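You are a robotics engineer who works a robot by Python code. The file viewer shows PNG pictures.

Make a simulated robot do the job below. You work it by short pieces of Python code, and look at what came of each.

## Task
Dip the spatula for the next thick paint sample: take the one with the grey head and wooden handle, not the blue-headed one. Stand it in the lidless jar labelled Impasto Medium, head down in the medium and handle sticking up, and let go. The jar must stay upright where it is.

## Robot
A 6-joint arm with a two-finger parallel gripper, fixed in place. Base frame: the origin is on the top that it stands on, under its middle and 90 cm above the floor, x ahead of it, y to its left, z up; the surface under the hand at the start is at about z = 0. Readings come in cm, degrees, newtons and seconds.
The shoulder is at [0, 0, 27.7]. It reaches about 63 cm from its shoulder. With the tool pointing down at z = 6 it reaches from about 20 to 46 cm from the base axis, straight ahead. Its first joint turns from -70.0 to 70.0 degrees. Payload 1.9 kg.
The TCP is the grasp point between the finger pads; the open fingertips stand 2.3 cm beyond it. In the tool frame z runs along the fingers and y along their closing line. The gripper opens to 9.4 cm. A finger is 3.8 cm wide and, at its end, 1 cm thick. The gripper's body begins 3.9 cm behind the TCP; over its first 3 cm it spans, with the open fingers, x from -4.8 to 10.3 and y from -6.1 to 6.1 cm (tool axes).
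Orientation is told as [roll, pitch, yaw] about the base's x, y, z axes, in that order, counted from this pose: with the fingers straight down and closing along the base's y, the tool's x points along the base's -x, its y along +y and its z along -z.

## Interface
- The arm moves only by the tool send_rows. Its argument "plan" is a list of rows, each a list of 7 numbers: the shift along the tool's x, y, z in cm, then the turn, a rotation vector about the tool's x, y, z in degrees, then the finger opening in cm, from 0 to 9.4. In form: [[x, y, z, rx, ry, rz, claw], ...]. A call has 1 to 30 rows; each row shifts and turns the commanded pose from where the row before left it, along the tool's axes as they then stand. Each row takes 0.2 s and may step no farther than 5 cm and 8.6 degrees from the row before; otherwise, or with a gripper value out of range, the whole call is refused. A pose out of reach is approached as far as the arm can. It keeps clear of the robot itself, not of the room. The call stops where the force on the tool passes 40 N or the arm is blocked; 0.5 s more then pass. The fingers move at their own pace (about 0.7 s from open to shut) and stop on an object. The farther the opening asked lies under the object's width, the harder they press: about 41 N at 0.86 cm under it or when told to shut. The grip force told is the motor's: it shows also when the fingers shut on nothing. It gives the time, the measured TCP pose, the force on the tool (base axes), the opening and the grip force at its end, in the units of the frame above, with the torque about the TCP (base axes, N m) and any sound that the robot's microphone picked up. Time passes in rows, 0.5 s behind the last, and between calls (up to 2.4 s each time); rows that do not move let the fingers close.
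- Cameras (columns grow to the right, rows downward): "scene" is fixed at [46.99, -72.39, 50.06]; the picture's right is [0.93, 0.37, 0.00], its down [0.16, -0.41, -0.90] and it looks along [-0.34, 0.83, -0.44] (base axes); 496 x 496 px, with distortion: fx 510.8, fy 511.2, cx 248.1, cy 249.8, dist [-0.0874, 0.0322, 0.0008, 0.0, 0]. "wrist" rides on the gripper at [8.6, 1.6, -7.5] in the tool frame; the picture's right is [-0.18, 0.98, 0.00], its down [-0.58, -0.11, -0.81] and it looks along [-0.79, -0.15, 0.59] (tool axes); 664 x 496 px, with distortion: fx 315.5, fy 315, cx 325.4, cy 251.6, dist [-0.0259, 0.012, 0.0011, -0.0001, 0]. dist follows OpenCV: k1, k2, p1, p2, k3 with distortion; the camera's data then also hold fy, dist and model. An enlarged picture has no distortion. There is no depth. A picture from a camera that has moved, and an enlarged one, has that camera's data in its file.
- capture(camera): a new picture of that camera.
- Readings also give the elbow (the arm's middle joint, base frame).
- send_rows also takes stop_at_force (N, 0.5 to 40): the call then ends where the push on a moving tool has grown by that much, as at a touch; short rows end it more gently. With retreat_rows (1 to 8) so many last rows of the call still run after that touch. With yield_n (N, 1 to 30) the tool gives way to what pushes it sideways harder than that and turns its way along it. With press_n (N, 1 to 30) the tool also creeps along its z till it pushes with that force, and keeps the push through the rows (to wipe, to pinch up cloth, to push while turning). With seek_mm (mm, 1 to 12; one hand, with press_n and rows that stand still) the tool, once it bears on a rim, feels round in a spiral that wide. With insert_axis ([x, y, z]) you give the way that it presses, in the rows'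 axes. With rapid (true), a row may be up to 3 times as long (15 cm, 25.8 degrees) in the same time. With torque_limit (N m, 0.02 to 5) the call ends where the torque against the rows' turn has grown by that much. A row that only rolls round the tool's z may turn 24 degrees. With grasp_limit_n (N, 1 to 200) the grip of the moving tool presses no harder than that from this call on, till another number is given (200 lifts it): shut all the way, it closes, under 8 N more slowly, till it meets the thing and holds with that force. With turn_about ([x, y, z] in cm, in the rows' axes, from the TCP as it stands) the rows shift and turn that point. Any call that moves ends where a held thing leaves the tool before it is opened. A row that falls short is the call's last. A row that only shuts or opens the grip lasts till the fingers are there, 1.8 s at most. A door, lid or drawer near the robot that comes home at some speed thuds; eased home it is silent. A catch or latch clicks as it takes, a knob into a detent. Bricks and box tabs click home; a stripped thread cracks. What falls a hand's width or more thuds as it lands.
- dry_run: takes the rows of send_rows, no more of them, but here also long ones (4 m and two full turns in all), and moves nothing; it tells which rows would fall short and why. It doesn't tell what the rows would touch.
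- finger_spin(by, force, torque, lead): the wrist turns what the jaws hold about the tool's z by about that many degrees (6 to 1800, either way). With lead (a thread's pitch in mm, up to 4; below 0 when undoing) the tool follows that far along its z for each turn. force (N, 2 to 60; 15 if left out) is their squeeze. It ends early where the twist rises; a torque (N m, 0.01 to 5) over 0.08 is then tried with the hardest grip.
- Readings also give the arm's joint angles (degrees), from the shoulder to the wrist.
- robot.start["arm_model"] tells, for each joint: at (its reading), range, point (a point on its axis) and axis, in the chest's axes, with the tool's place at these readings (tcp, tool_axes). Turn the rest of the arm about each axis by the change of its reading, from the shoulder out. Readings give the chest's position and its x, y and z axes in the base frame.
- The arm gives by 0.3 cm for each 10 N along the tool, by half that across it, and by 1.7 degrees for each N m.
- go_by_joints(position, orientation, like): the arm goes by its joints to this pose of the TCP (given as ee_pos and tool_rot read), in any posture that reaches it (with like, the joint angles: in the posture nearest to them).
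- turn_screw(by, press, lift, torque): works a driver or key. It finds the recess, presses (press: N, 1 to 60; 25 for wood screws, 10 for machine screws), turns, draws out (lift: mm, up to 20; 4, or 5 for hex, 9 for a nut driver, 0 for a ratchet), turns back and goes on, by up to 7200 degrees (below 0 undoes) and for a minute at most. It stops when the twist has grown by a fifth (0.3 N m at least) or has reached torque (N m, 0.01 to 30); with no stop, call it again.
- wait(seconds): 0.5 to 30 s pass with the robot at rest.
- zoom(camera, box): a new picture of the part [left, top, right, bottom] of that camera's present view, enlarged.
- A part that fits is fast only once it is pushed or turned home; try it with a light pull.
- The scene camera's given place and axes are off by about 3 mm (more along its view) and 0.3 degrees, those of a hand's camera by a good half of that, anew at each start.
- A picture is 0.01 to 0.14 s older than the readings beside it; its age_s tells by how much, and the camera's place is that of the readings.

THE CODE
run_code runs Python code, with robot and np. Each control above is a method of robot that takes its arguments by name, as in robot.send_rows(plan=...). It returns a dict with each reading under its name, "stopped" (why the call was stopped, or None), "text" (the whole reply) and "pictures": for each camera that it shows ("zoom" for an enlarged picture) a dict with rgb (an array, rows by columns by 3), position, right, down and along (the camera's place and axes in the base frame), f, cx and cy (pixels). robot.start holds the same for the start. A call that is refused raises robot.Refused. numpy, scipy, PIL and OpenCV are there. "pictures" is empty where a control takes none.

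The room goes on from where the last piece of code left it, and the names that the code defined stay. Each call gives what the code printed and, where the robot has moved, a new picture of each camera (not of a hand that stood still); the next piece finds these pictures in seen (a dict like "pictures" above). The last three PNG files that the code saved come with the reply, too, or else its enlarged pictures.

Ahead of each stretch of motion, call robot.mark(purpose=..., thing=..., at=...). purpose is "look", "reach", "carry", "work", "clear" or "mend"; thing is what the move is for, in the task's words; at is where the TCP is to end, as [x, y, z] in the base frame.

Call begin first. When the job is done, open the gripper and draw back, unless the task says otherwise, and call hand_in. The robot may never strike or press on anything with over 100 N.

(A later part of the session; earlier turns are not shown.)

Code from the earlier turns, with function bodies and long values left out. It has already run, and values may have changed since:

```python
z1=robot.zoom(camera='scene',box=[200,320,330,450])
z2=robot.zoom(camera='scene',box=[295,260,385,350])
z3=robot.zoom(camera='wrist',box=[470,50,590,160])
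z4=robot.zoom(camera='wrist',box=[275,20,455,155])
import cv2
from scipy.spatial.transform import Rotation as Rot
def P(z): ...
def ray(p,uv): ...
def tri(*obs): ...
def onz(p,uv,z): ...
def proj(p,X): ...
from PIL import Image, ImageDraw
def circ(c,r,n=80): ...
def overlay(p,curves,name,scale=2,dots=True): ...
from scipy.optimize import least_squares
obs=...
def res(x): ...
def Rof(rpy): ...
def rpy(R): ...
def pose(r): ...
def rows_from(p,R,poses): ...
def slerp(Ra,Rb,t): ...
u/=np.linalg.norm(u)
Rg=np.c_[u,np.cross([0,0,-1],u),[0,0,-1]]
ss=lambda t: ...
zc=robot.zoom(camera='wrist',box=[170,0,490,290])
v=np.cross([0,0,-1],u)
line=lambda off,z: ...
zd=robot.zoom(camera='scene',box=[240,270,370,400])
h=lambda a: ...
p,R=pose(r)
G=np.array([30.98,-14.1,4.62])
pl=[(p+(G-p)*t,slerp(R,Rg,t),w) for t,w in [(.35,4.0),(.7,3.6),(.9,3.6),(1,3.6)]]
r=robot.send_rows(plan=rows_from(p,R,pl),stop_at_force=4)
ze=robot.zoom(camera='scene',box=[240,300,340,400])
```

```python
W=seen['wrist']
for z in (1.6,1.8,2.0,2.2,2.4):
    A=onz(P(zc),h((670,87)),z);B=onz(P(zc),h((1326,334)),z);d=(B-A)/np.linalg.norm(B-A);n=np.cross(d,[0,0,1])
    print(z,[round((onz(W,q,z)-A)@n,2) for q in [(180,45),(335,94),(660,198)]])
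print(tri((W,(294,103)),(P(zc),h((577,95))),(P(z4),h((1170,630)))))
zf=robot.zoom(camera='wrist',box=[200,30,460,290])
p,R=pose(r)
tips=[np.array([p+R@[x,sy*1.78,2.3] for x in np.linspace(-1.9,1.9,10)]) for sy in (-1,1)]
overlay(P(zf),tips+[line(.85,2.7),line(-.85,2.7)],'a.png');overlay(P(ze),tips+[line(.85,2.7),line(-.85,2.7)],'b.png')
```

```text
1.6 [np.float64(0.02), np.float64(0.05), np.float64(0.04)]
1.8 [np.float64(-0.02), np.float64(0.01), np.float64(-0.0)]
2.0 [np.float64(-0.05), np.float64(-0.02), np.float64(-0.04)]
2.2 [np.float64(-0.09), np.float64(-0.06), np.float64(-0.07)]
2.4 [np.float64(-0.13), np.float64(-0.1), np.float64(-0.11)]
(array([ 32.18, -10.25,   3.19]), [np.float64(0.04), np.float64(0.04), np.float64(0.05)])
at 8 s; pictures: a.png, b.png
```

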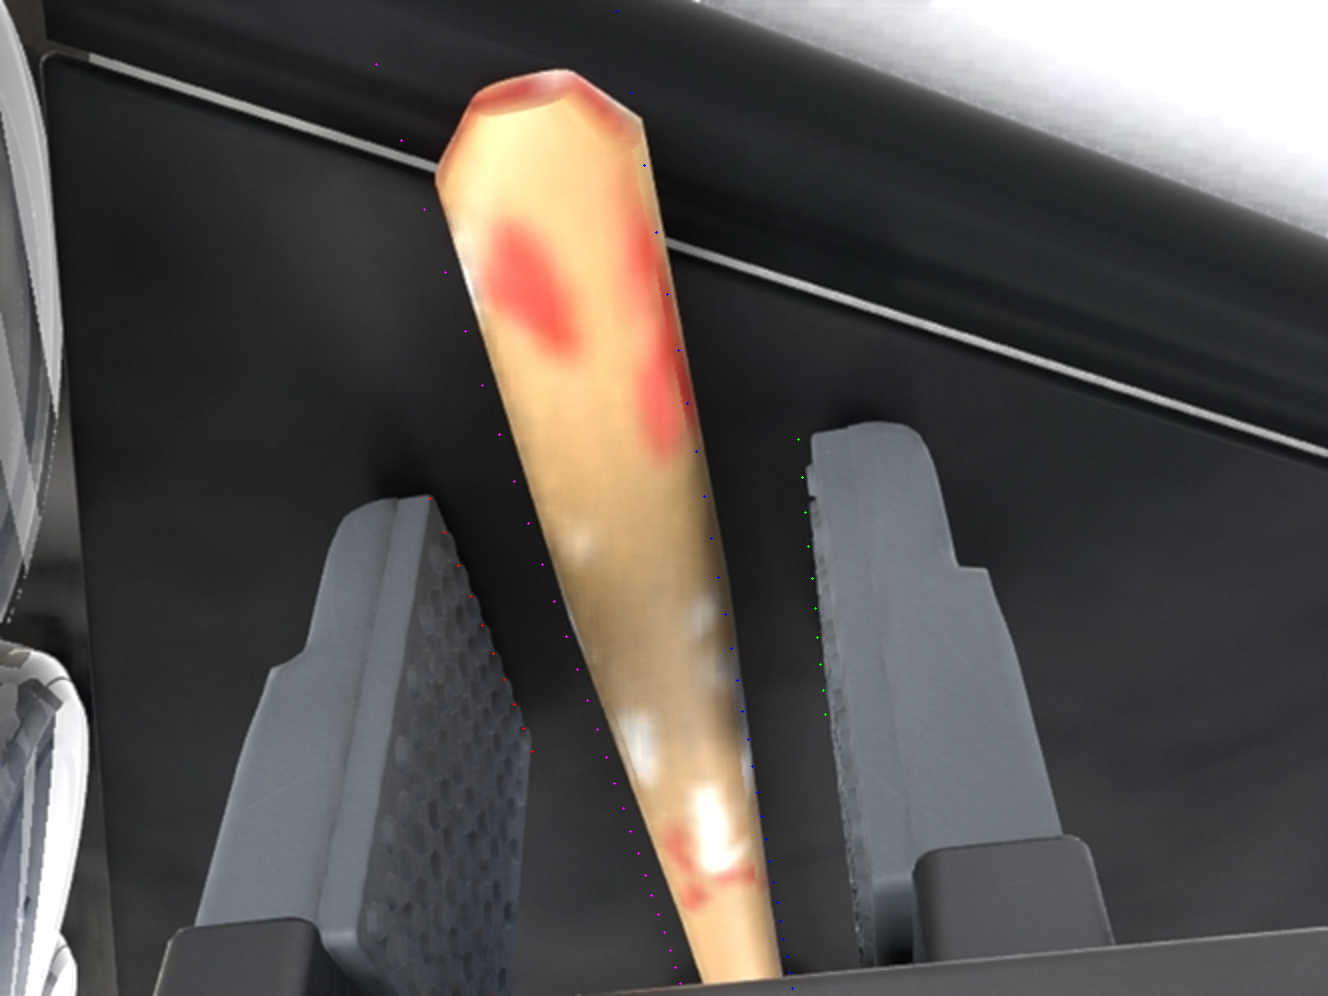

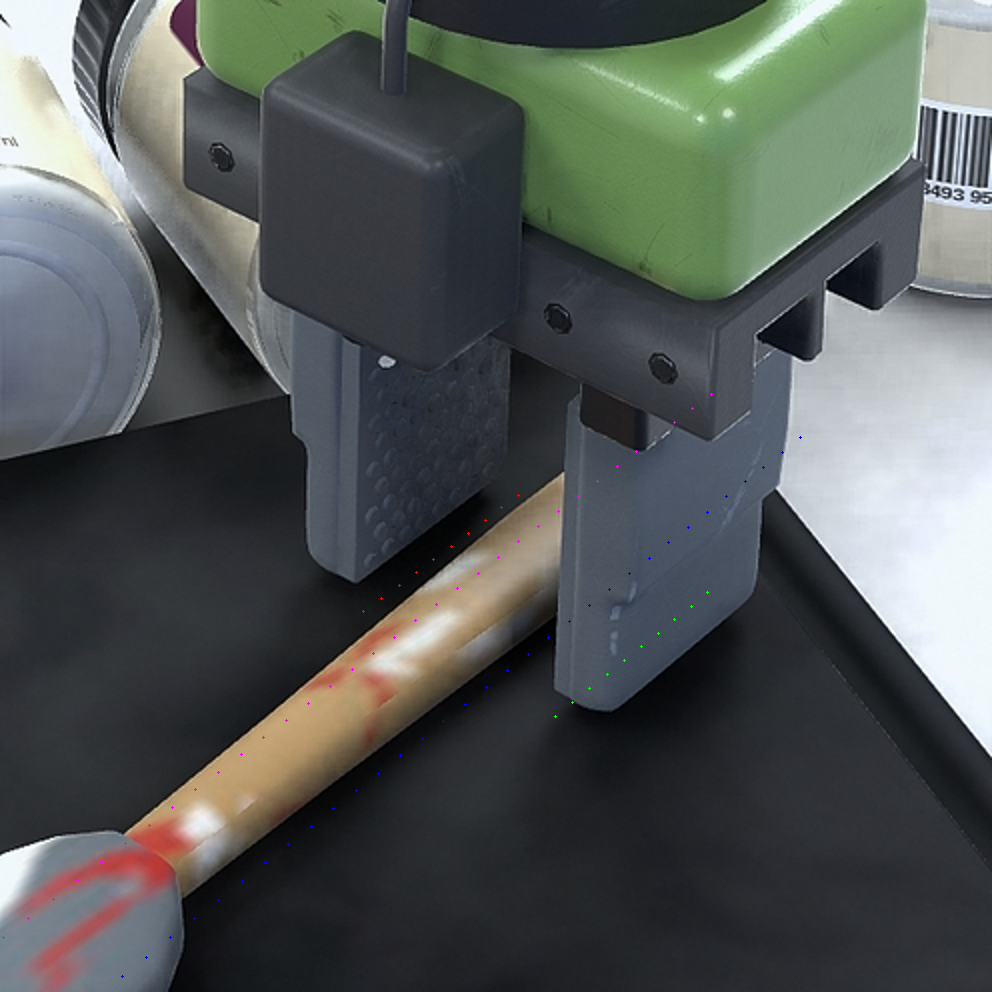

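```python
robot.mark(purpose='reach',thing='spatula with the grey head and wooden handle',at=[30.95,-14.25,4.4])
r=robot.send_rows(plan=[[0,0.03,0.15,0,0,0,3.0],[0,0.02,0.15,0,0,0,2.6]],stop_at_force=4);print(r['text'])
if r['stopped'] is None and abs(r['force'][2])<4:
    r=robot.send_rows(plan=[[0,0,0,0,0,0,0]],grasp_limit_n=30);print(r['text'])
```

```text
time: 9.0
ee_pos: [31.03, -14.24, 4.28]
tool_rot: [0.1, -0.2, -109.9]
force: [0.3, -0.1, 0.2]
wrist_torque: [0.01, 0.02, 0.02]
width: 2.6
finger_force: 0.0
joint angles: [24.6, 60.1, 0.0, 95.6, -7.5, 28.1, 78.6]
elbow: [21.47, -9.83, 38.27]
joints allow a turn about the tool's z of: [90.0, -250.0]
chest position: [0.02, 0.15, 27.8]
chest axes: [[1.0, 0.0, 0.0], [0.0, 1.0, 0.0], [0.0, 0.0, 1.0]]
stopped in row 2: the force on the tool changed by as much as was asked; the commanded pose now lies on the row's line, as far along as the tool got
at 9 s; pictures: scene, wrist
```

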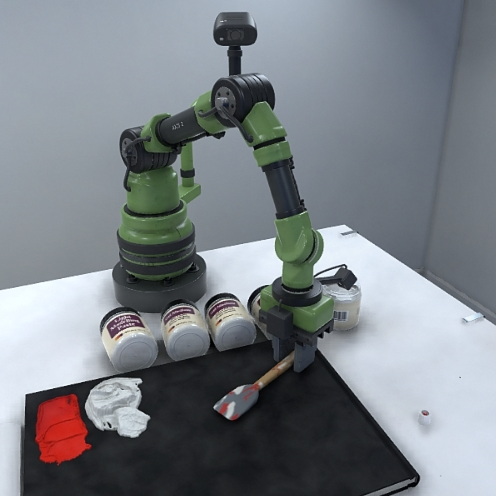

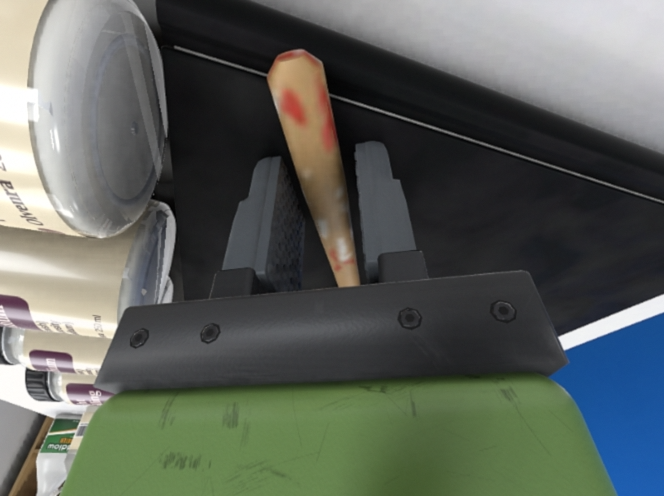

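```python
r=robot.send_rows(plan=[[0,0,0,0,0,0,0]],grasp_limit_n=30);print(r['text'])
```

```text
time: 9.8
ee_pos: [31.02, -14.23, 4.28]
tool_rot: [0.0, -0.2, -109.9]
force: [-0.1, 0.7, -0.6]
mean force: [-0.03, -0.03, 0.27]
wrist_torque: [0.0, 0.02, 0.01]
width: 1.51
finger_force: 27.1
joint angles: [24.6, 60.1, 0.0, 95.6, -7.5, 28.1, 78.6]
elbow: [21.44, -9.76, 38.28]
joints allow a turn about the tool's z of: [90.0, -250.0]
chest position: [0.02, 0.15, 27.8]
chest axes: [[1.0, 0.0, 0.0], [0.0, 1.0, 0.0], [0.0, 0.0, 1.0]]
at 10 s; pictures: scene, wrist
```

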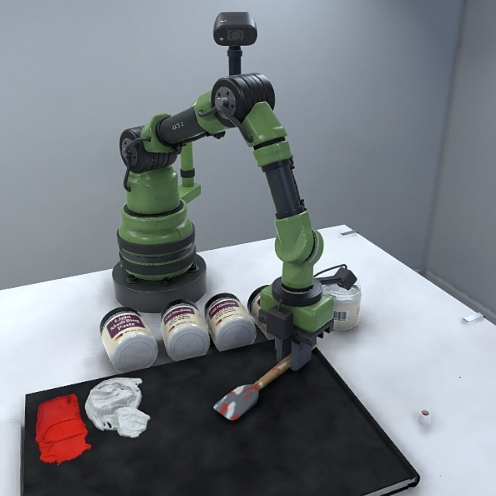

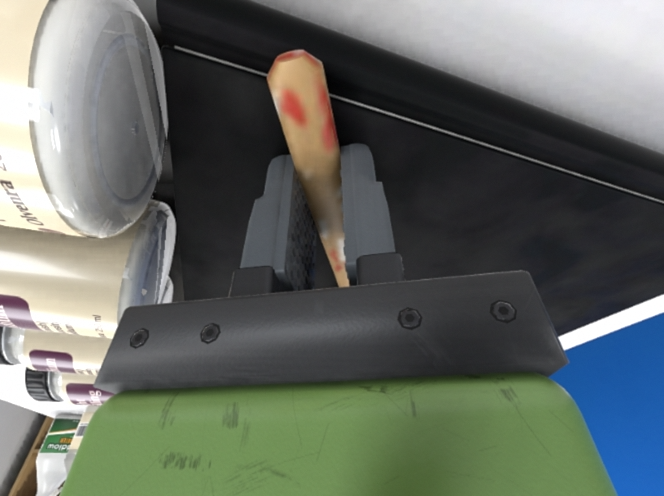

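```python
pg,Rgm=pose(r)
# scene camera correction from the fingertip corners and wrist-measured paint spots
pe,Re=np.array([30.92,-14.24,4.7]),Rof([0.1,-0.2,-109.9])
corr=[(P(ze),h((358,583)),pe+Re@[-1.9,-1.8,2.3]),(P(ze),h((555,690)),pe+Re@[-1.9,1.8,2.3]),
(P(zd),h((522,541)),np.array([32.17,-10.25,3.2])),(P(zd),h((348,668)),np.array([30.13,-15.3,3.15])),(P(zd),h((152,858)),np.array([28.54,-21.74,3.06]))]
def fix(p,x=None):
    x=cx_ if x is None else x
    q=dict(p);M=Rot.from_rotvec(x[0]*p['right']+x[1]*p['down']).as_matrix()
    for k in('right','down','along'):q[k]=M@p[k]
    return q
f=least_squares(lambda x:np.concatenate([proj(fix(p,x),X)[0]-uv for p,uv,X in corr]),[0,0]);cx_=f.x;print(np.degrees(cx_),f.fun.round(1))
obs2=[(fix(p) if i<2 else p,k,pts) for i,(p,k,pts) in enumerate(obs)]
obs2+=[(fix(P(z2)),2,[(316,235),(350,195),(420,171),(490,165),(580,180),(660,218),(708,275),(680,322),(600,346),(520,350),(420,330),(345,290)]),
(P(z3),2,[(497,770),(515,690),(560,615),(640,545),(740,492),(850,466),(930,480),(984,560),(950,655),(860,755),(740,825),(620,850),(530,825)])]
def res2(x):
    return [np.hypot(*(onz(p,h(q),x[3+k])[:2]-x[:2]))-(x[2] if k==0 else x[5+k]) for p,k,pts in obs2 for q in pts]
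f=least_squares(res2,[34,1.4,3.4,5.5,0.3,7.6,3.3,3]);print(f.x.round(2),np.std(f.fun))
J=np.array([*f.x[:2],0]);rimz=f.x[5]
Rf=np.c_[[0,0,1],np.cross(u,[0,0,1]),u]
tipT=np.array([-15.1,0,1.7])
E=J+[0,0,rimz+2.5]-Rf@tipT
N=22;pl=[]
C1=pg+[0,0,13];C2=E-9*u+[0,0,0.5]
for i in range(1,N+1):
    t=ss(i/N);a=ss(np.clip((i-3)/(N-3),0,1))
    q=(1-t)**3*pg+3*t*(1-t)**2*C1+3*t*t*(1-t)*C2+t**3*E;Q=slerp(Rgm,Rf,a)
    pl.append((q,Q,0));print(q.round(1),(q+Q@tipT).round(1))
carry=rows_from(pg,Rgm,pl)
print(robot.dry_run(plan=carry)['text'])
```

```text
[-0.26044372  0.08241043] [-1.4  2.2 -3.3  1.3  2.1 -1.8  1.9 -2.4  2.1 -0.4]
[34.3   1.5   3.26  5.6   0.32  7.48  3.23  2.88] 0.12075087638551531
[ 31.  -14.2   4.5] [ 25.9 -28.4   2.9]
[ 31.  -14.2   5.2] [ 25.9 -28.4   3.5]
[ 31.  -14.2   6.2] [ 25.9 -28.4   4.6]
[ 31.  -14.1   7.6] [ 25.9 -28.3   5.7]
[ 31.  -13.9   9.2] [ 25.9 -28.1   6.8]
[ 31.  -13.7  10.9] [ 26.  -27.6   7.7]
[ 31.  -13.3  12.7] [ 26.1 -27.    8.4]
[ 31.  -12.8  14.6] [ 26.2 -26.    9. ]
[ 31.1 -12.1  16.4] [ 26.5 -24.8   9.4]
[ 31.1 -11.3  18.2] [ 26.8 -23.1   9.7]
[ 31.2 -10.3  19.7] [ 27.3 -21.2   9.8]
[31.4 -9.3 21.1] [ 27.9 -18.9   9.9]
[31.6 -8.1 22.3] [ 28.6 -16.3   9.9]
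[31.8 -6.9 23.3] [ 29.3 -13.6   9.9]
[32.1 -5.7 24. ] [ 30.2 -10.8   9.8]
[32.4 -4.4 24.5] [31.  -8.1  9.8]
[32.7 -3.3 24.8] [31.9 -5.5  9.8]
[33.  -2.2 25. ] [32.6 -3.2  9.9]
[33.3 -1.4 25.1] [33.3 -1.3  9.9]
[33.5 -0.7 25.1] [33.8  0.2  9.9]
[33.7 -0.2 25.1] [34.2  1.2 10. ]
[33.7 -0.1 25.1] [34.3  1.5 10. ]
every row is in reach
at 10 s; pictures: scene, wrist
```

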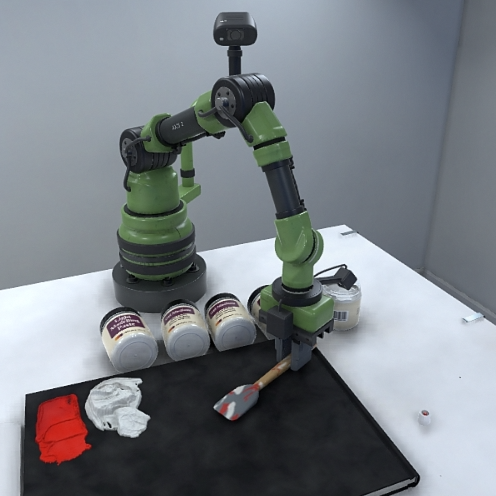

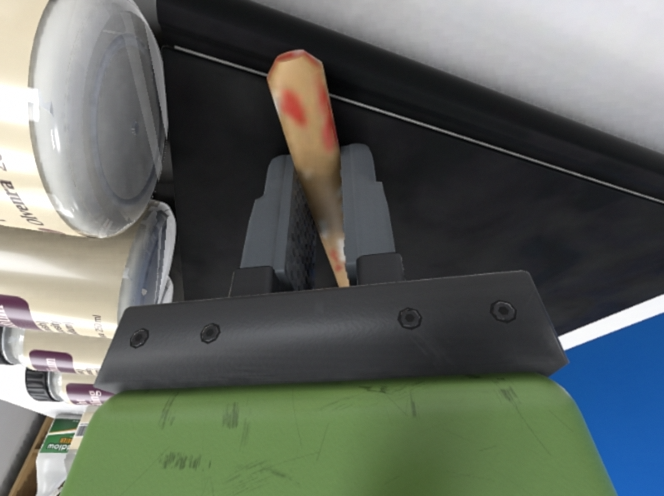

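```python
robot.mark(purpose='carry',thing='spatula with the grey head, to the Impasto Medium jar',at=E.tolist())
r=robot.send_rows(plan=carry);print(r['text'])
zg=robot.zoom(camera='scene',box=[285,215,405,335])
zh=robot.zoom(camera='wrist',box=[220,120,460,300])
```

```text
time: 14.7
ee_pos: [33.56, -0.02, 25.16]
tool_rot: [135.9, 89.8, 26.0]
force: [0.4, 0.8, 0.5]
wrist_torque: [-0.01, 0.03, 0.01]
width: 1.51
finger_force: 26.9
joint angles: [29.5, 50.2, 0.0, 104.7, 43.0, 115.6, -13.9]
elbow: [18.29, -10.67, 42.11]
joints allow a turn about the tool's z of: [180.0, -150.0]
chest position: [0.02, 0.15, 27.8]
chest axes: [[1.0, 0.0, 0.0], [0.0, 1.0, 0.0], [0.0, 0.0, 1.0]]
at 15 s; pictures: scene, wrist, 027_zoom.png, 028_zoom.png
```

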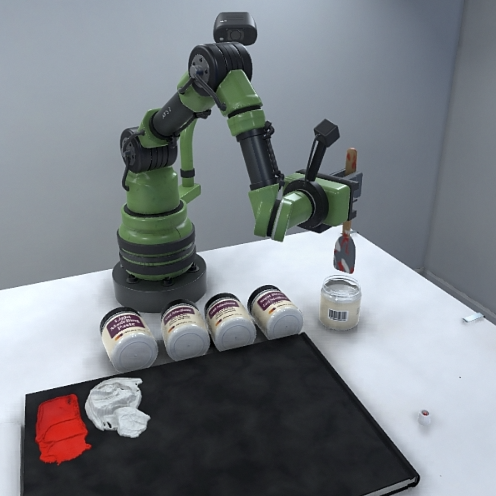

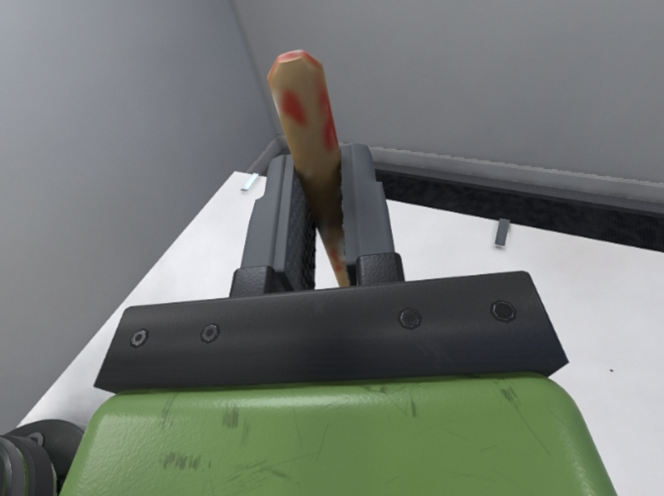

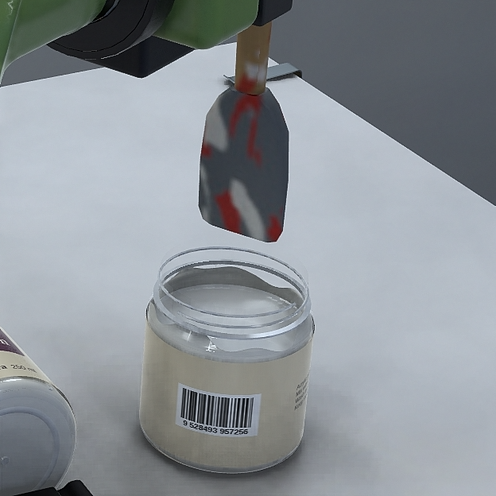

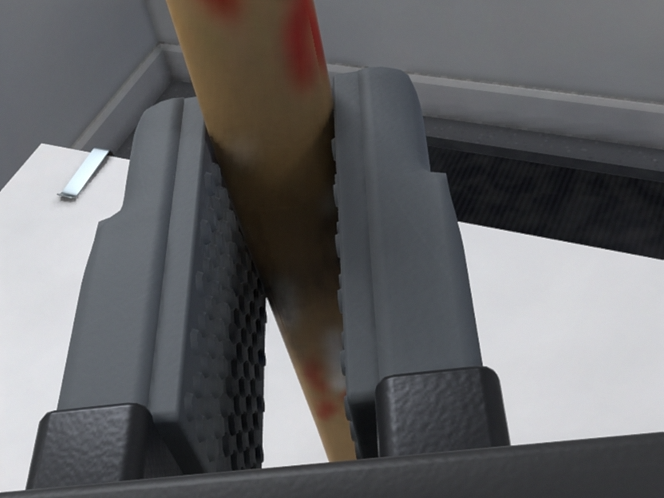

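```python
p,R=pose(r)
print('tip',p+R@tipT)
tl=tri((fix(P(z1)),(53,331)),(P(z4),(56,182)),(P(zc),h((697,930))));tr=tri((fix(P(z1)),(120,378)),(P(z4),(52,277)),(P(zc),h((812,921))));print(tl,tr)
print(Rgm.T@(tl[0]-pg),Rgm.T@(tr[0]-pg))
tipline=np.array([p+R@(tipT+[0,y,0]) for y in np.linspace(-1.8,1.8,13)])
axis=np.array([p+R@[x,0,1.7] for x in np.linspace(-15.1,0,30)])
jax=np.array([J+[0,0,z] for z in np.linspace(0,10,21)])
overlay(fix(P(zg)),[tipline,axis,circ([*J[:2],rimz],2.88),jax,circ([*J[:2],0.3],3.25)],'a.png')
```

```text
tip [34.18601294  1.60159259 10.06435343]
(array([ 24.34, -27.97,   2.68]), [np.float64(0.06), np.float64(0.06), np.float64(0.1)]) (array([ 27.31, -29.03,   2.72]), [np.float64(0.13), np.float64(0.13), np.float64(0.2)])
[-15.18761666  -1.60430967   1.65302475] [-15.17353452   1.54914839   1.61297535]
at 15 s; pictures: a.png
```

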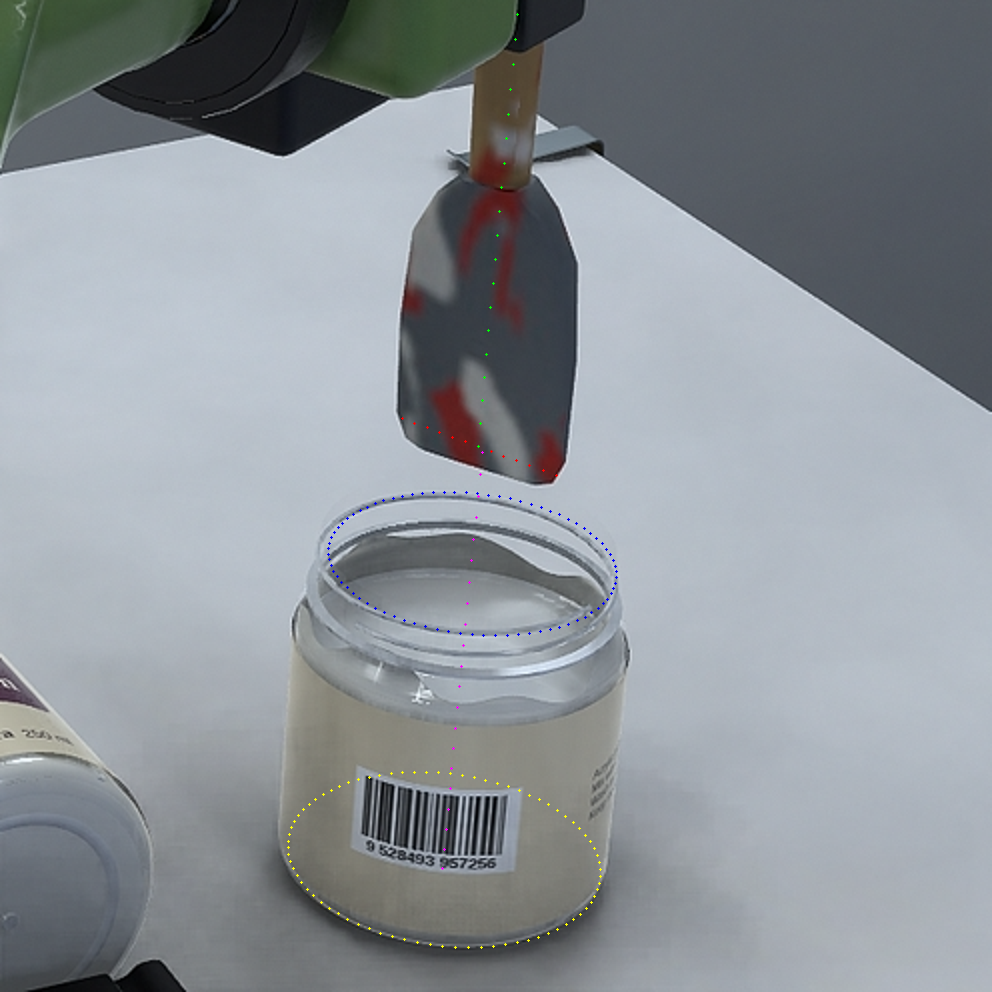

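```python
D=np.array([p[0]-0.1,p[1]+0.05,15.4])
zs=[23.5,21.5,19.5,18,17.2,16.9,16.65,16.45,16.3,16.15,16.0,15.88,15.76,15.64,15.52,15.4]
pl=[(np.array([D[0],D[1],z]),R,0) for z in zs]
robot.mark(purpose='carry',thing='spatula, head down into the Impasto Medium jar',at=D.tolist())
r=robot.send_rows(plan=rows_from(p,R,pl),stop_at_force=3.5);print(r['text'])
zi=robot.zoom(camera='scene',box=[270,190,420,340])
```

```text
time: 20.4
ee_pos: [33.55, -0.04, 15.63]
tool_rot: [145.0, 89.6, 35.2]
force: [0.4, 0.6, 0.6]
wrist_torque: [0.05, 0.0, 0.0]
width: 1.52
finger_force: 24.0
joint angles: [29.5, 68.7, 0.0, 97.8, 43.7, 113.1, -24.0]
elbow: [21.84, -12.19, 34.76]
joints allow a turn about the tool's z of: [190.0, -140.0]
chest position: [0.02, 0.15, 27.8]
chest axes: [[1.0, 0.0, 0.0], [0.0, 1.0, 0.0], [0.0, 0.0, 1.0]]
stopped in row 15: the force on the tool changed by as much as was asked; the commanded pose now lies on the row's line, as far along as the tool got
at 20 s; pictures: scene, wrist, 031_zoom.png
```

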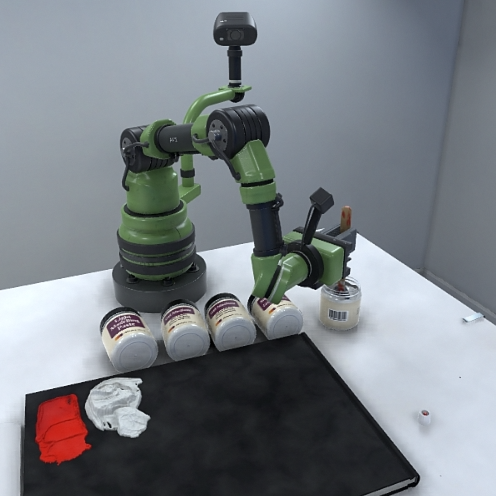

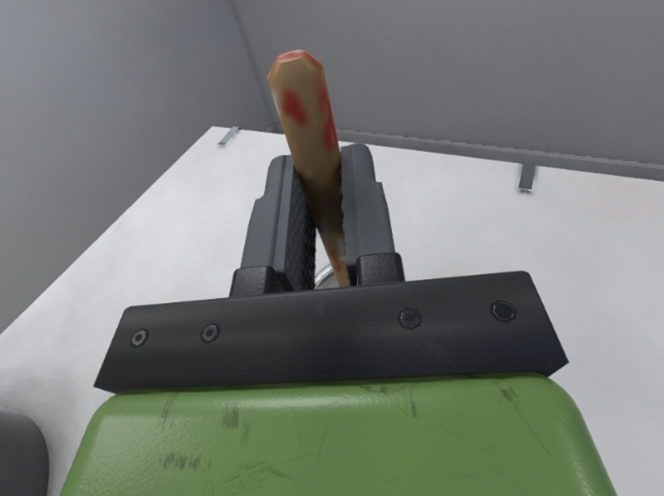

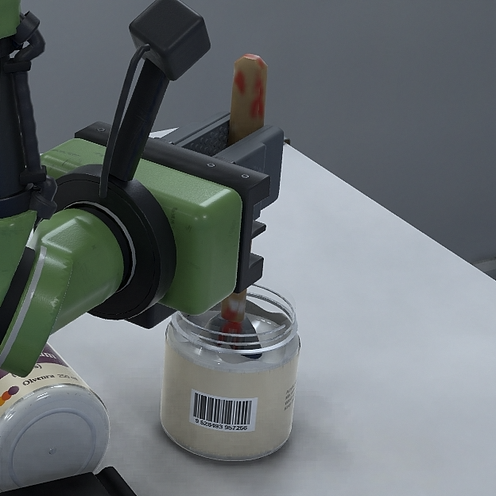

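```python
p,R=pose(r)
robot.mark(purpose='clear',thing='spatula standing in the Impasto Medium jar',at=p.tolist())
r=robot.send_rows(plan=[[0,0,0,0,0,0,2.2],[0,0,0,0,0,0,3.5],[0,0,0,0,0,0,6.0]]);print(r['text'])
zj=robot.zoom(camera='scene',box=[270,190,420,340])
```

```text
time: 21.7
ee_pos: [33.55, -0.04, 15.62]
tool_rot: [143.4, 89.5, 33.5]
force: [0.6, -0.1, 0.1]
mean force: [0.15, 0.06, -0.06]
wrist_torque: [0.0, 0.0, 0.0]
width: 6.03
finger_force: 0.1
joint angles: [29.5, 68.7, 0.0, 97.7, 43.7, 113.1, -24.0]
elbow: [21.84, -12.19, 34.76]
joints allow a turn about the tool's z of: [190.0, -140.0]
chest position: [0.02, 0.15, 27.8]
chest axes: [[1.0, 0.0, 0.0], [0.0, 1.0, 0.0], [0.0, 0.0, 1.0]]
at 22 s; pictures: scene, wrist, 034_zoom.png
```

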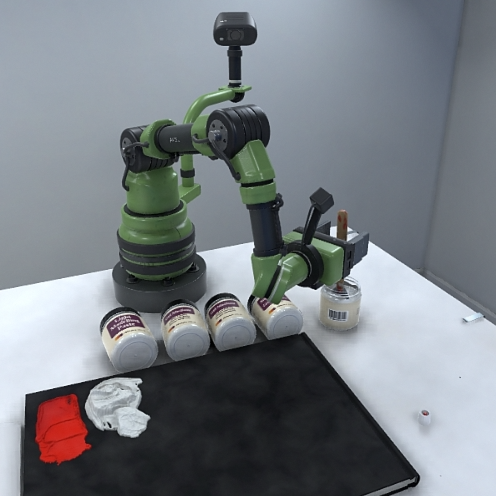

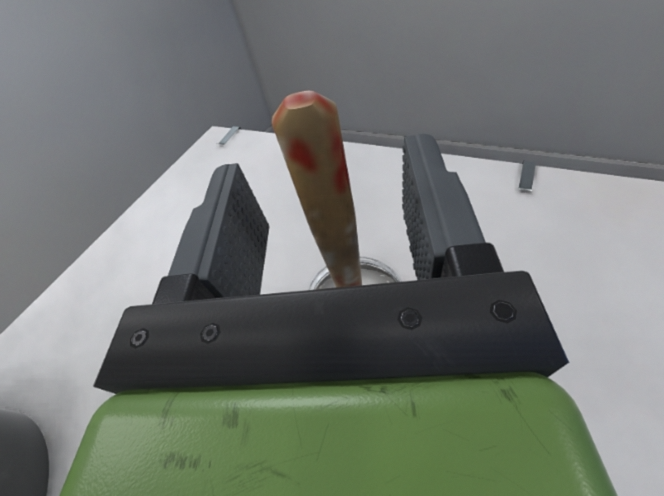

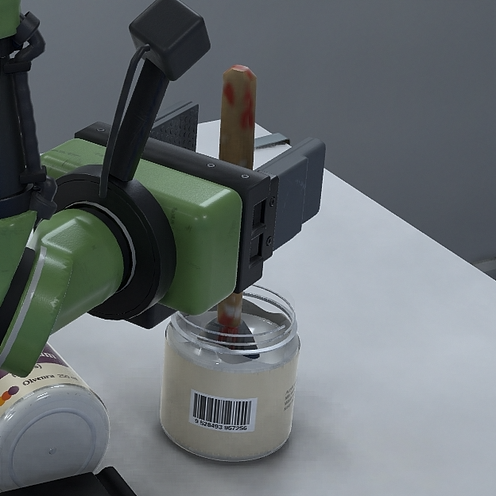

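```python
p,R=pose(r)
B=p-13*u+[0,0,10];C=p-10*u+[0,0,1]
N=10;pl=[]
for i in range(1,N+1):
    t=ss(i/N);pl.append(((1-t)**2*p+2*t*(1-t)*C+t*t*B,R,9.4))
robot.mark(purpose='clear',thing='spatula standing in the Impasto Medium jar',at=B.tolist())
r=robot.send_rows(plan=rows_from(p,R,pl));print(r['text'])
zk=robot.zoom(camera='scene',box=[270,190,420,340])
```

```text
time: 24.6
ee_pos: [29.12, -12.25, 25.75]
tool_rot: [117.2, 89.8, 7.2]
force: [-0.3, -0.7, 1.0]
wrist_torque: [-0.01, 0.01, 0.0]
width: 9.4
finger_force: 0.0
joint angles: [50.0, 54.8, 0.0, 88.6, 13.3, 137.2, -19.3]
elbow: [14.25, -17.42, 40.47]
joints allow a turn about the tool's z of: [190.0, -150.0]
chest position: [0.02, 0.15, 27.8]
chest axes: [[1.0, 0.0, 0.0], [0.0, 1.0, 0.0], [0.0, 0.0, 1.0]]
at 25 s; pictures: scene, wrist, 037_zoom.png
```

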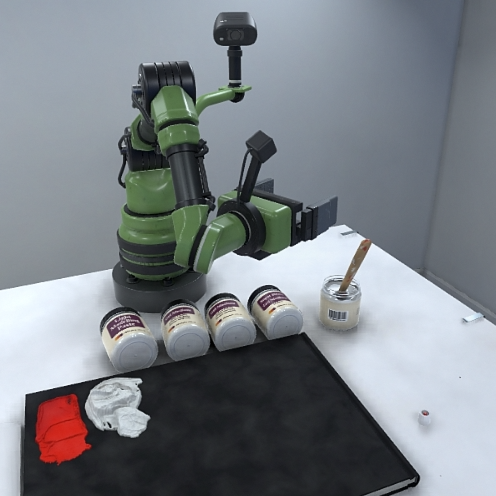

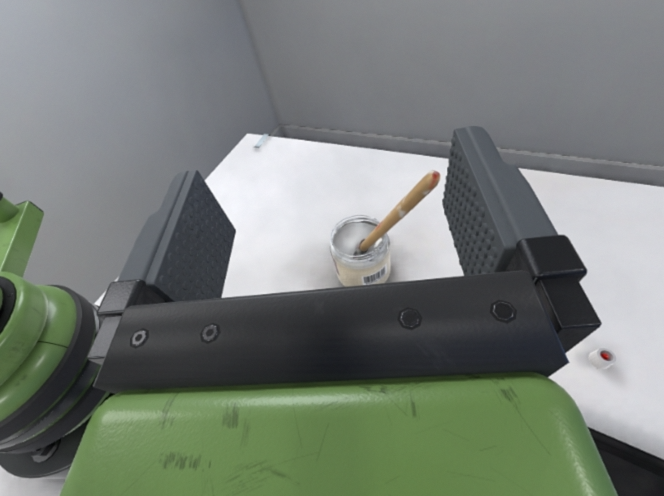

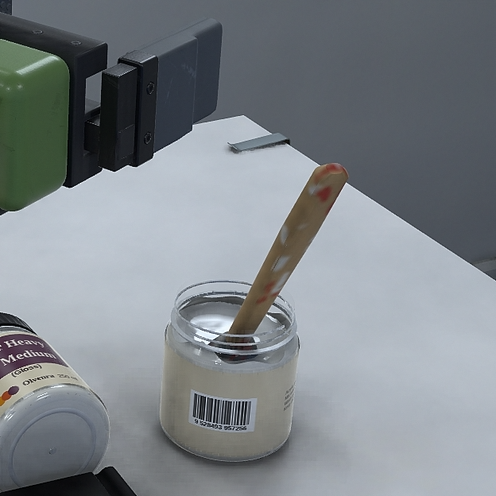

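```python
w1=robot.zoom(camera='wrist',box=[300,155,480,290])
r=robot.wait(seconds=3)
zl=robot.zoom(camera='scene',box=[270,190,420,340]);w2=robot.zoom(camera='wrist',box=[300,155,480,290])
print(r['text'])
print('handle end',tri((fix(P(zk)),(333,168)),(seen['wrist'],(435,176))))
```

```text
time: 30.6
ee_pos: [29.12, -12.25, 25.74]
tool_rot: [123.4, 89.9, 13.4]
force: [-0.8, -0.6, 0.8]
mean force: [-0.16, 0.07, -0.02]
wrist_torque: [-0.02, -0.02, -0.04]
width: 9.4
finger_force: 0.1
joint angles: [50.0, 54.8, 0.0, 88.6, 13.2, 137.3, -19.4]
elbow: [14.25, -17.42, 40.47]
chest position: [0.02, 0.15, 27.8]
chest axes: [[1.0, 0.0, 0.0], [0.0, 1.0, 0.0], [0.0, 0.0, 1.0]]
handle end (array([38.84, -5.06, 18.79]), [np.float64(0.23), np.float64(0.23)])
at 31 s; pictures: scene, wrist, 039_zoom.png, 041_zoom.png, 042_zoom.png
```

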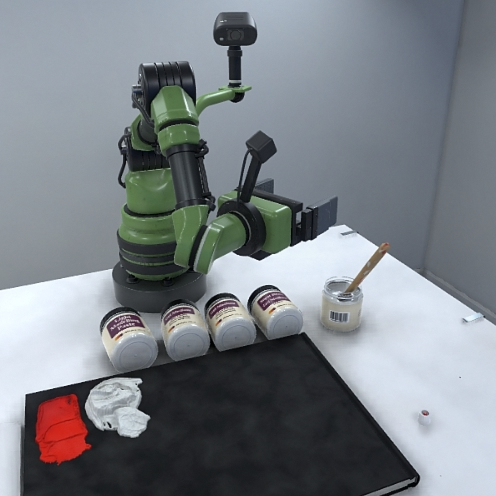

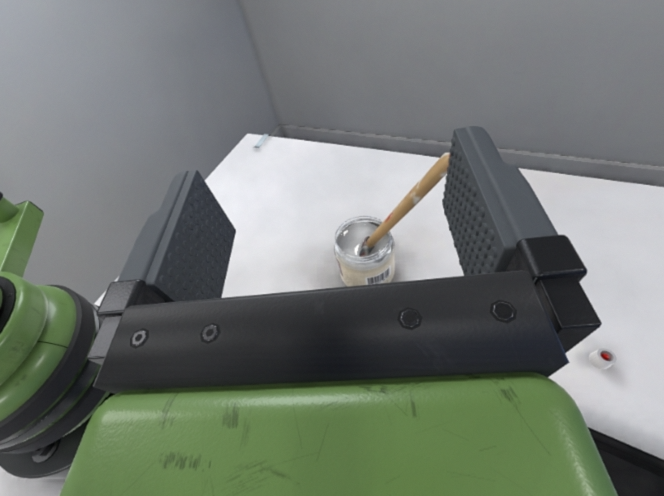

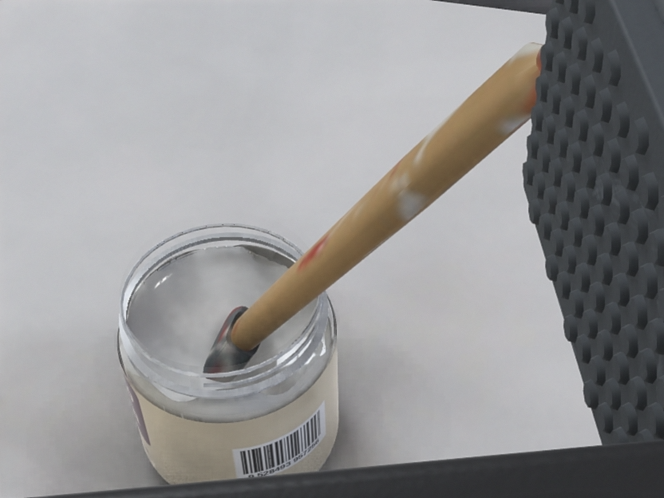

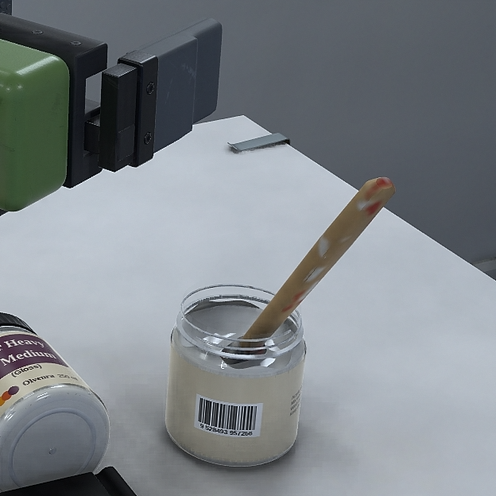

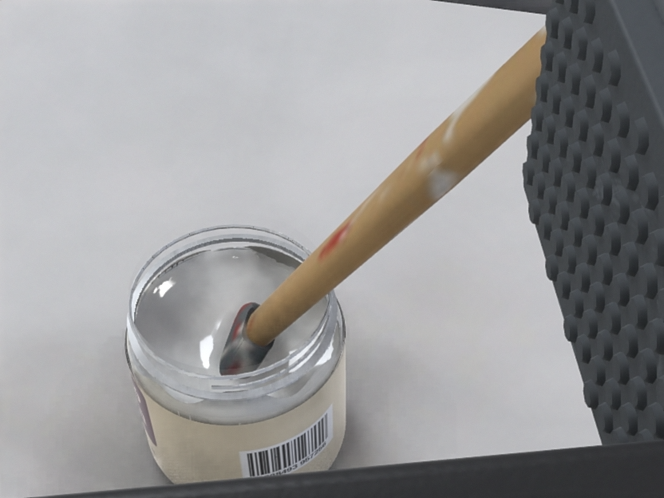

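```python
zm=robot.zoom(camera='scene',box=[270,190,420,340]);w3=robot.zoom(camera='wrist',box=[300,155,480,290])
print(zm['text'])
def shift(a,b,box):
    ga=cv2.cvtColor(P(a)['rgb'],cv2.COLOR_RGB2GRAY);gb=cv2.cvtColor(P(b)['rgb'],cv2.COLOR_RGB2GRAY)
    m=cv2.matchTemplate(gb,ga[box[1]:box[3],box[0]:box[2]],cv2.TM_CCOEFF_NORMED);_,v,_,l=cv2.minMaxLoc(m);return l[0]-box[0],l[1]-box[1],round(v,2)
for z in (zj,zk,zl,zm):print(shift(zi,z,(160,385,295,465)))
print(shift(zl,zm,(340,170,400,240)),shift(w2,w3,(240,410,340,480)))
```

```text
3.26 times; it has an f, cx and cy of its own
(0, 0, 0.91)
(-1, 1, 0.86)
(5, 5, 0.92)
(7, 8, 0.83)
(-1, -1, 0.94) (9, 2, 0.92)
at 34 s; pictures: 044_zoom.png, 045_zoom.png
```

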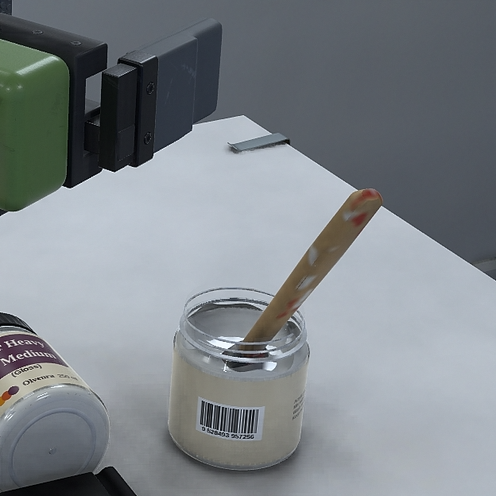

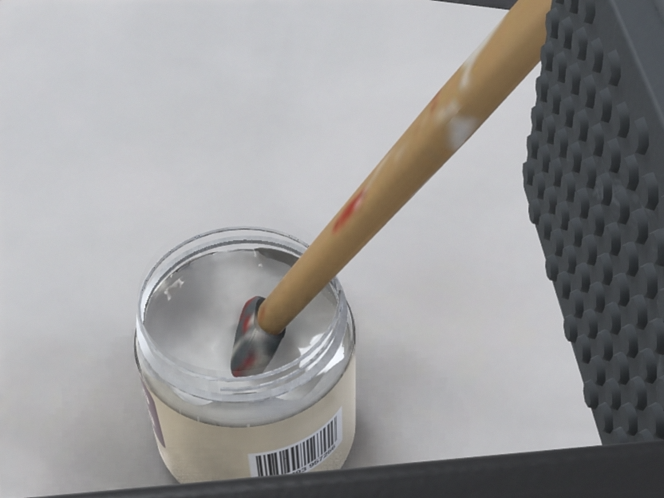

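```python
ser=[robot.zoom(camera='scene',box=[270,190,420,340]) for i in range(6)]
w4=robot.zoom(camera='wrist',box=[300,130,500,290])
def hend(z):
    im=P(z)['rgb'].astype(int);m=(im[...,0]-im[...,2]>25);m[290:]=0;m[:,:230]=0
    ys,xs=np.nonzero(m);k=ys<ys.min()+20;return xs[k].mean().round(1),ys[k].mean().round(1)
for z in [zk,zl,zm]+ser:print(shift(zi,z,(160,385,295,465)),hend(z),z.get('time'))
Image.fromarray(np.vstack([np.hstack([P(z)['rgb'][140:490,140:440] for z in ser[k:k+3]]) for k in (0,3)])).save('a.png')
Image.fromarray(P(w4)['rgb']).save('b.png')
```

```text
(-1, 1, 0.86) (np.float64(328.6), np.float64(174.7)) None
(5, 5, 0.92) (np.float64(375.9), np.float64(188.8)) None
(7, 8, 0.83) (np.float64(362.6), np.float64(199.8)) None
(10, 11, 0.82) (np.float64(418.2), np.float64(179.8)) None
(10, 11, 0.91) (np.float64(407.5), np.float64(182.6)) None
(10, 11, 0.91) (np.float64(403.5), np.float64(183.7)) None
(11, 12, 0.91) (np.float64(400.3), np.float64(179.7)) None
(12, 13, 0.87) (np.float64(402.8), np.float64(181.7)) None
(13, 13, 0.91) (np.float64(410.9), np.float64(188.6)) None
at 37 s; pictures: a.png, b.png
```

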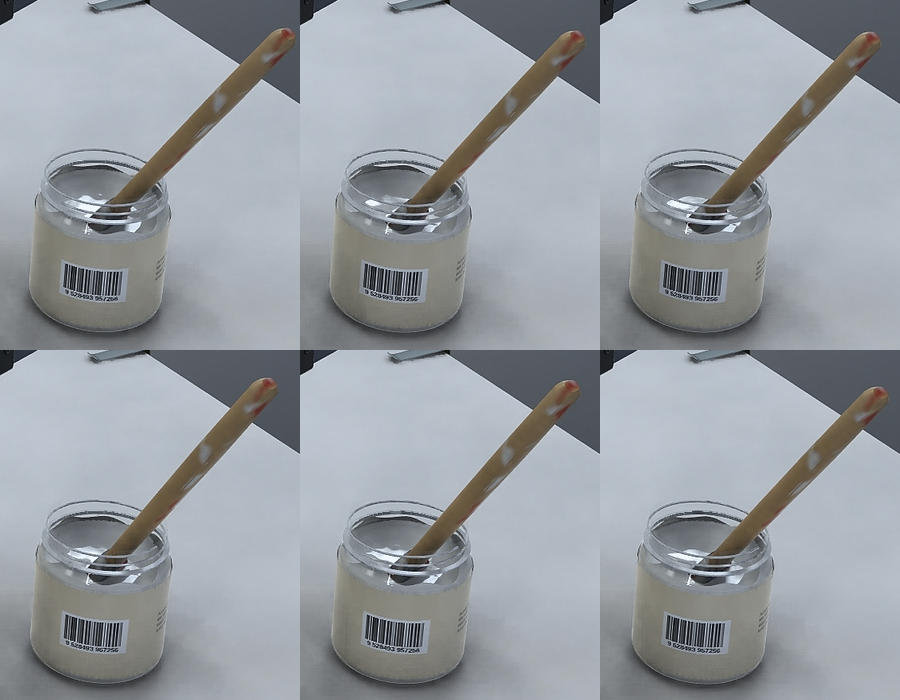

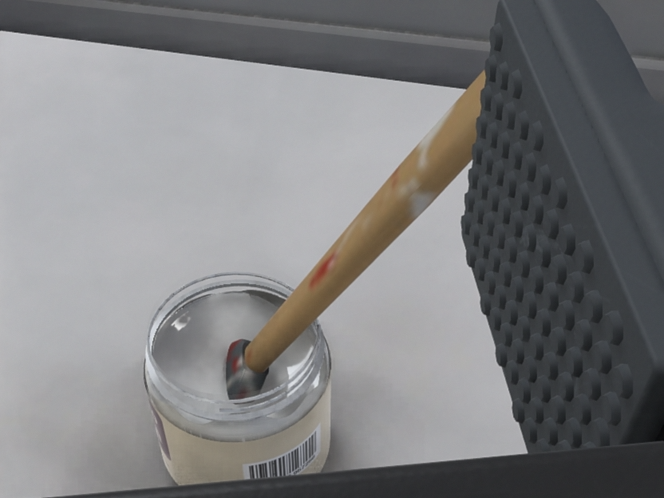

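```python
from scipy import ndimage as ndi
BOX=[270,190,420,340]
J0=np.array([34.2,1.5,0])
def jarpos(z):
    dx,dy,q=shift(zi,z,(160,385,295,465));pp=fix(P(z))
    return J0+onz(pp,(222+dx,415+dy),2.6)-onz(pp,(222,415),2.6)
def wood(pic,thr,cut=None):
    im=cv2.GaussianBlur(pic['rgb'],(3,3),0).astype(int)
    m=(im[...,0]-im[...,2]>thr)&(im[...,0]>1.3*im[...,2])
    if cut is not None:cut(m)
    m=ndi.binary_closing(m,iterations=3);L,n=ndi.label(m);k=np.argmax(ndi.sum(m,L,range(1,n+1)))+1
    pts=np.argwhere(L==k)[:,::-1].astype(np.int32);mm=np.zeros(m.shape,np.uint8);cv2.fillConvexPoly(mm,cv2.convexHull(pts),1)
    pts=np.argwhere(mm)[:,::-1].astype(float);c=pts.mean(0);d=np.linalg.svd(pts-c,full_matrices=False)[2][0]
    if d[1]>0:d=-d
    t=(pts-c)@d;return c+d*t.min(),c+d*t.max()
def cs_(m):m[:,:150]=0;m[350:]=0
def cw_(m):m[300:]=0;m[:,:150]=0
def estimate():
    a=robot.zoom(camera='scene',box=BOX);b=robot.capture(camera='wrist')['pictures']['wrist'];pa=fix(P(a));Jn=jarpos(a)
    la=wood(pa,18,cs_);lb=wood(b,35,cw_)
    def nrm(pp,l):
        o,d1=ray(pp,l[0]);_,d2=ray(pp,l[1]);n=np.cross(d1,d2);return o,n/np.linalg.norm(n)
    oa,na=nrm(pa,la);ob,nb=nrm(b,lb);_,de=ray(pa,la[1])
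    def un(x):
        d=np.array([x[2],x[3],1]);return np.array([x[0],x[1],0.45]),d/np.linalg.norm(d)
    def rs(x):
        T,d=un(x);e=T+20.6*d-oa;rim=T+d*(7.45-T[2])/d[2]
        return [*[(T+k*d-oa)@na for k in(10,19)],*[(T+k*d-ob)@nb for k in(9,18)],*(0.7*(e-de*(e@de))),0.5*(np.linalg.norm((rim-Jn)[:2])-2.25)]
    f=least_squares(rs,[Jn[0]-1,Jn[1],.45,-.2]);T,d=un(f.x)
    print('jar',Jn.round(2),'tip-jar',(T-Jn).round(2),'tilt',np.degrees(np.arccos(d[2])).round(1),'az',np.degrees(np.arctan2(d[1],d[0])).round(1),'res',f.fun.round(2))
    return T,d,Jn,np.abs(f.fun).max(),a,b
T,d,Jn,err,a_,b_=estimate()
def gpose(T,d):
    z=u-d*(u@d);z/=np.linalg.norm(z);return T+16*d,np.c_[d,np.cross(z,d),z]
Gp,Rq=gpose(T,d);print(Gp,Rq.round(2))
p,R=pose(r)
if err<0.7 and np.linalg.norm(Gp-[41.5,-3,14.3])<3.5:
    A=Gp-6.5*Rq[:,2];N=9
    pl=[(p+(A-p)*ss(i/N),slerp(R,Rq,ss(i/N)),7.5) for i in range(1,N+1)]
    robot.mark(purpose='mend',thing='spatula rattling in the Impasto Medium jar',at=Gp.tolist())
    r=robot.send_rows(plan=rows_from(p,R,pl));print(r['text'])
    T,d,Jn,err,a_,b_=estimate();p,R=pose(r);print('handle in tool',R.T@(T+16*d-p),R.T@d)
ln=np.array([T+k*d for k in np.arange(0,20.7,.5)])
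overlay(fix(P(a_)),[ln,circ([*Jn[:2],7.45],2.88)],'a.png',1);overlay(b_,[ln,circ([*Jn[:2],7.45],2.88)],'b.png',1)
```

```text
jar [35.18  0.55  0.  ] tip-jar [-2.23  1.2   0.45] tilt 31.2 az -16.7 res [ 0.09 -0.02 -0.07  0.11  0.05  0.05  0.11 -0.21]
[40.89533331 -0.63415375 14.12999649] [[ 0.5   0.8   0.33]
 [-0.15 -0.29  0.95]
 [ 0.85 -0.52 -0.02]]
time: 42.4
ee_pos: [38.87, -6.95, 14.57]
tool_rot: [-87.7, 59.0, 163.2]
force: [0.8, 0.0, -0.3]
wrist_torque: [-0.02, -0.01, 0.01]
width: 7.48
finger_force: 0.1
joint angles: [34.1, 81.4, 0.0, 60.1, 35.0, 122.1, 26.2]
elbow: [21.3, -14.3, 29.3]
joints allow a turn about the tool's z of: [140.0, -190.0]
chest position: [0.02, 0.15, 27.8]
chest axes: [[1.0, 0.0, 0.0], [0.0, 1.0, 0.0], [0.0, 0.0, 1.0]]
jar [30.99 20.4   0.  ] tip-jar [15.47 30.3   0.45] tilt 78.6 az -107.9 res [ 0.66 -1.18  0.91 -0.77 -0.55  0.47  1.1   1.64]
handle in tool [-14.36832347  -4.33523703  41.55991023] [ 0.16085874 -0.07826558 -0.98386939]
at 43 s; pictures: scene, wrist, a.png, b.png
```

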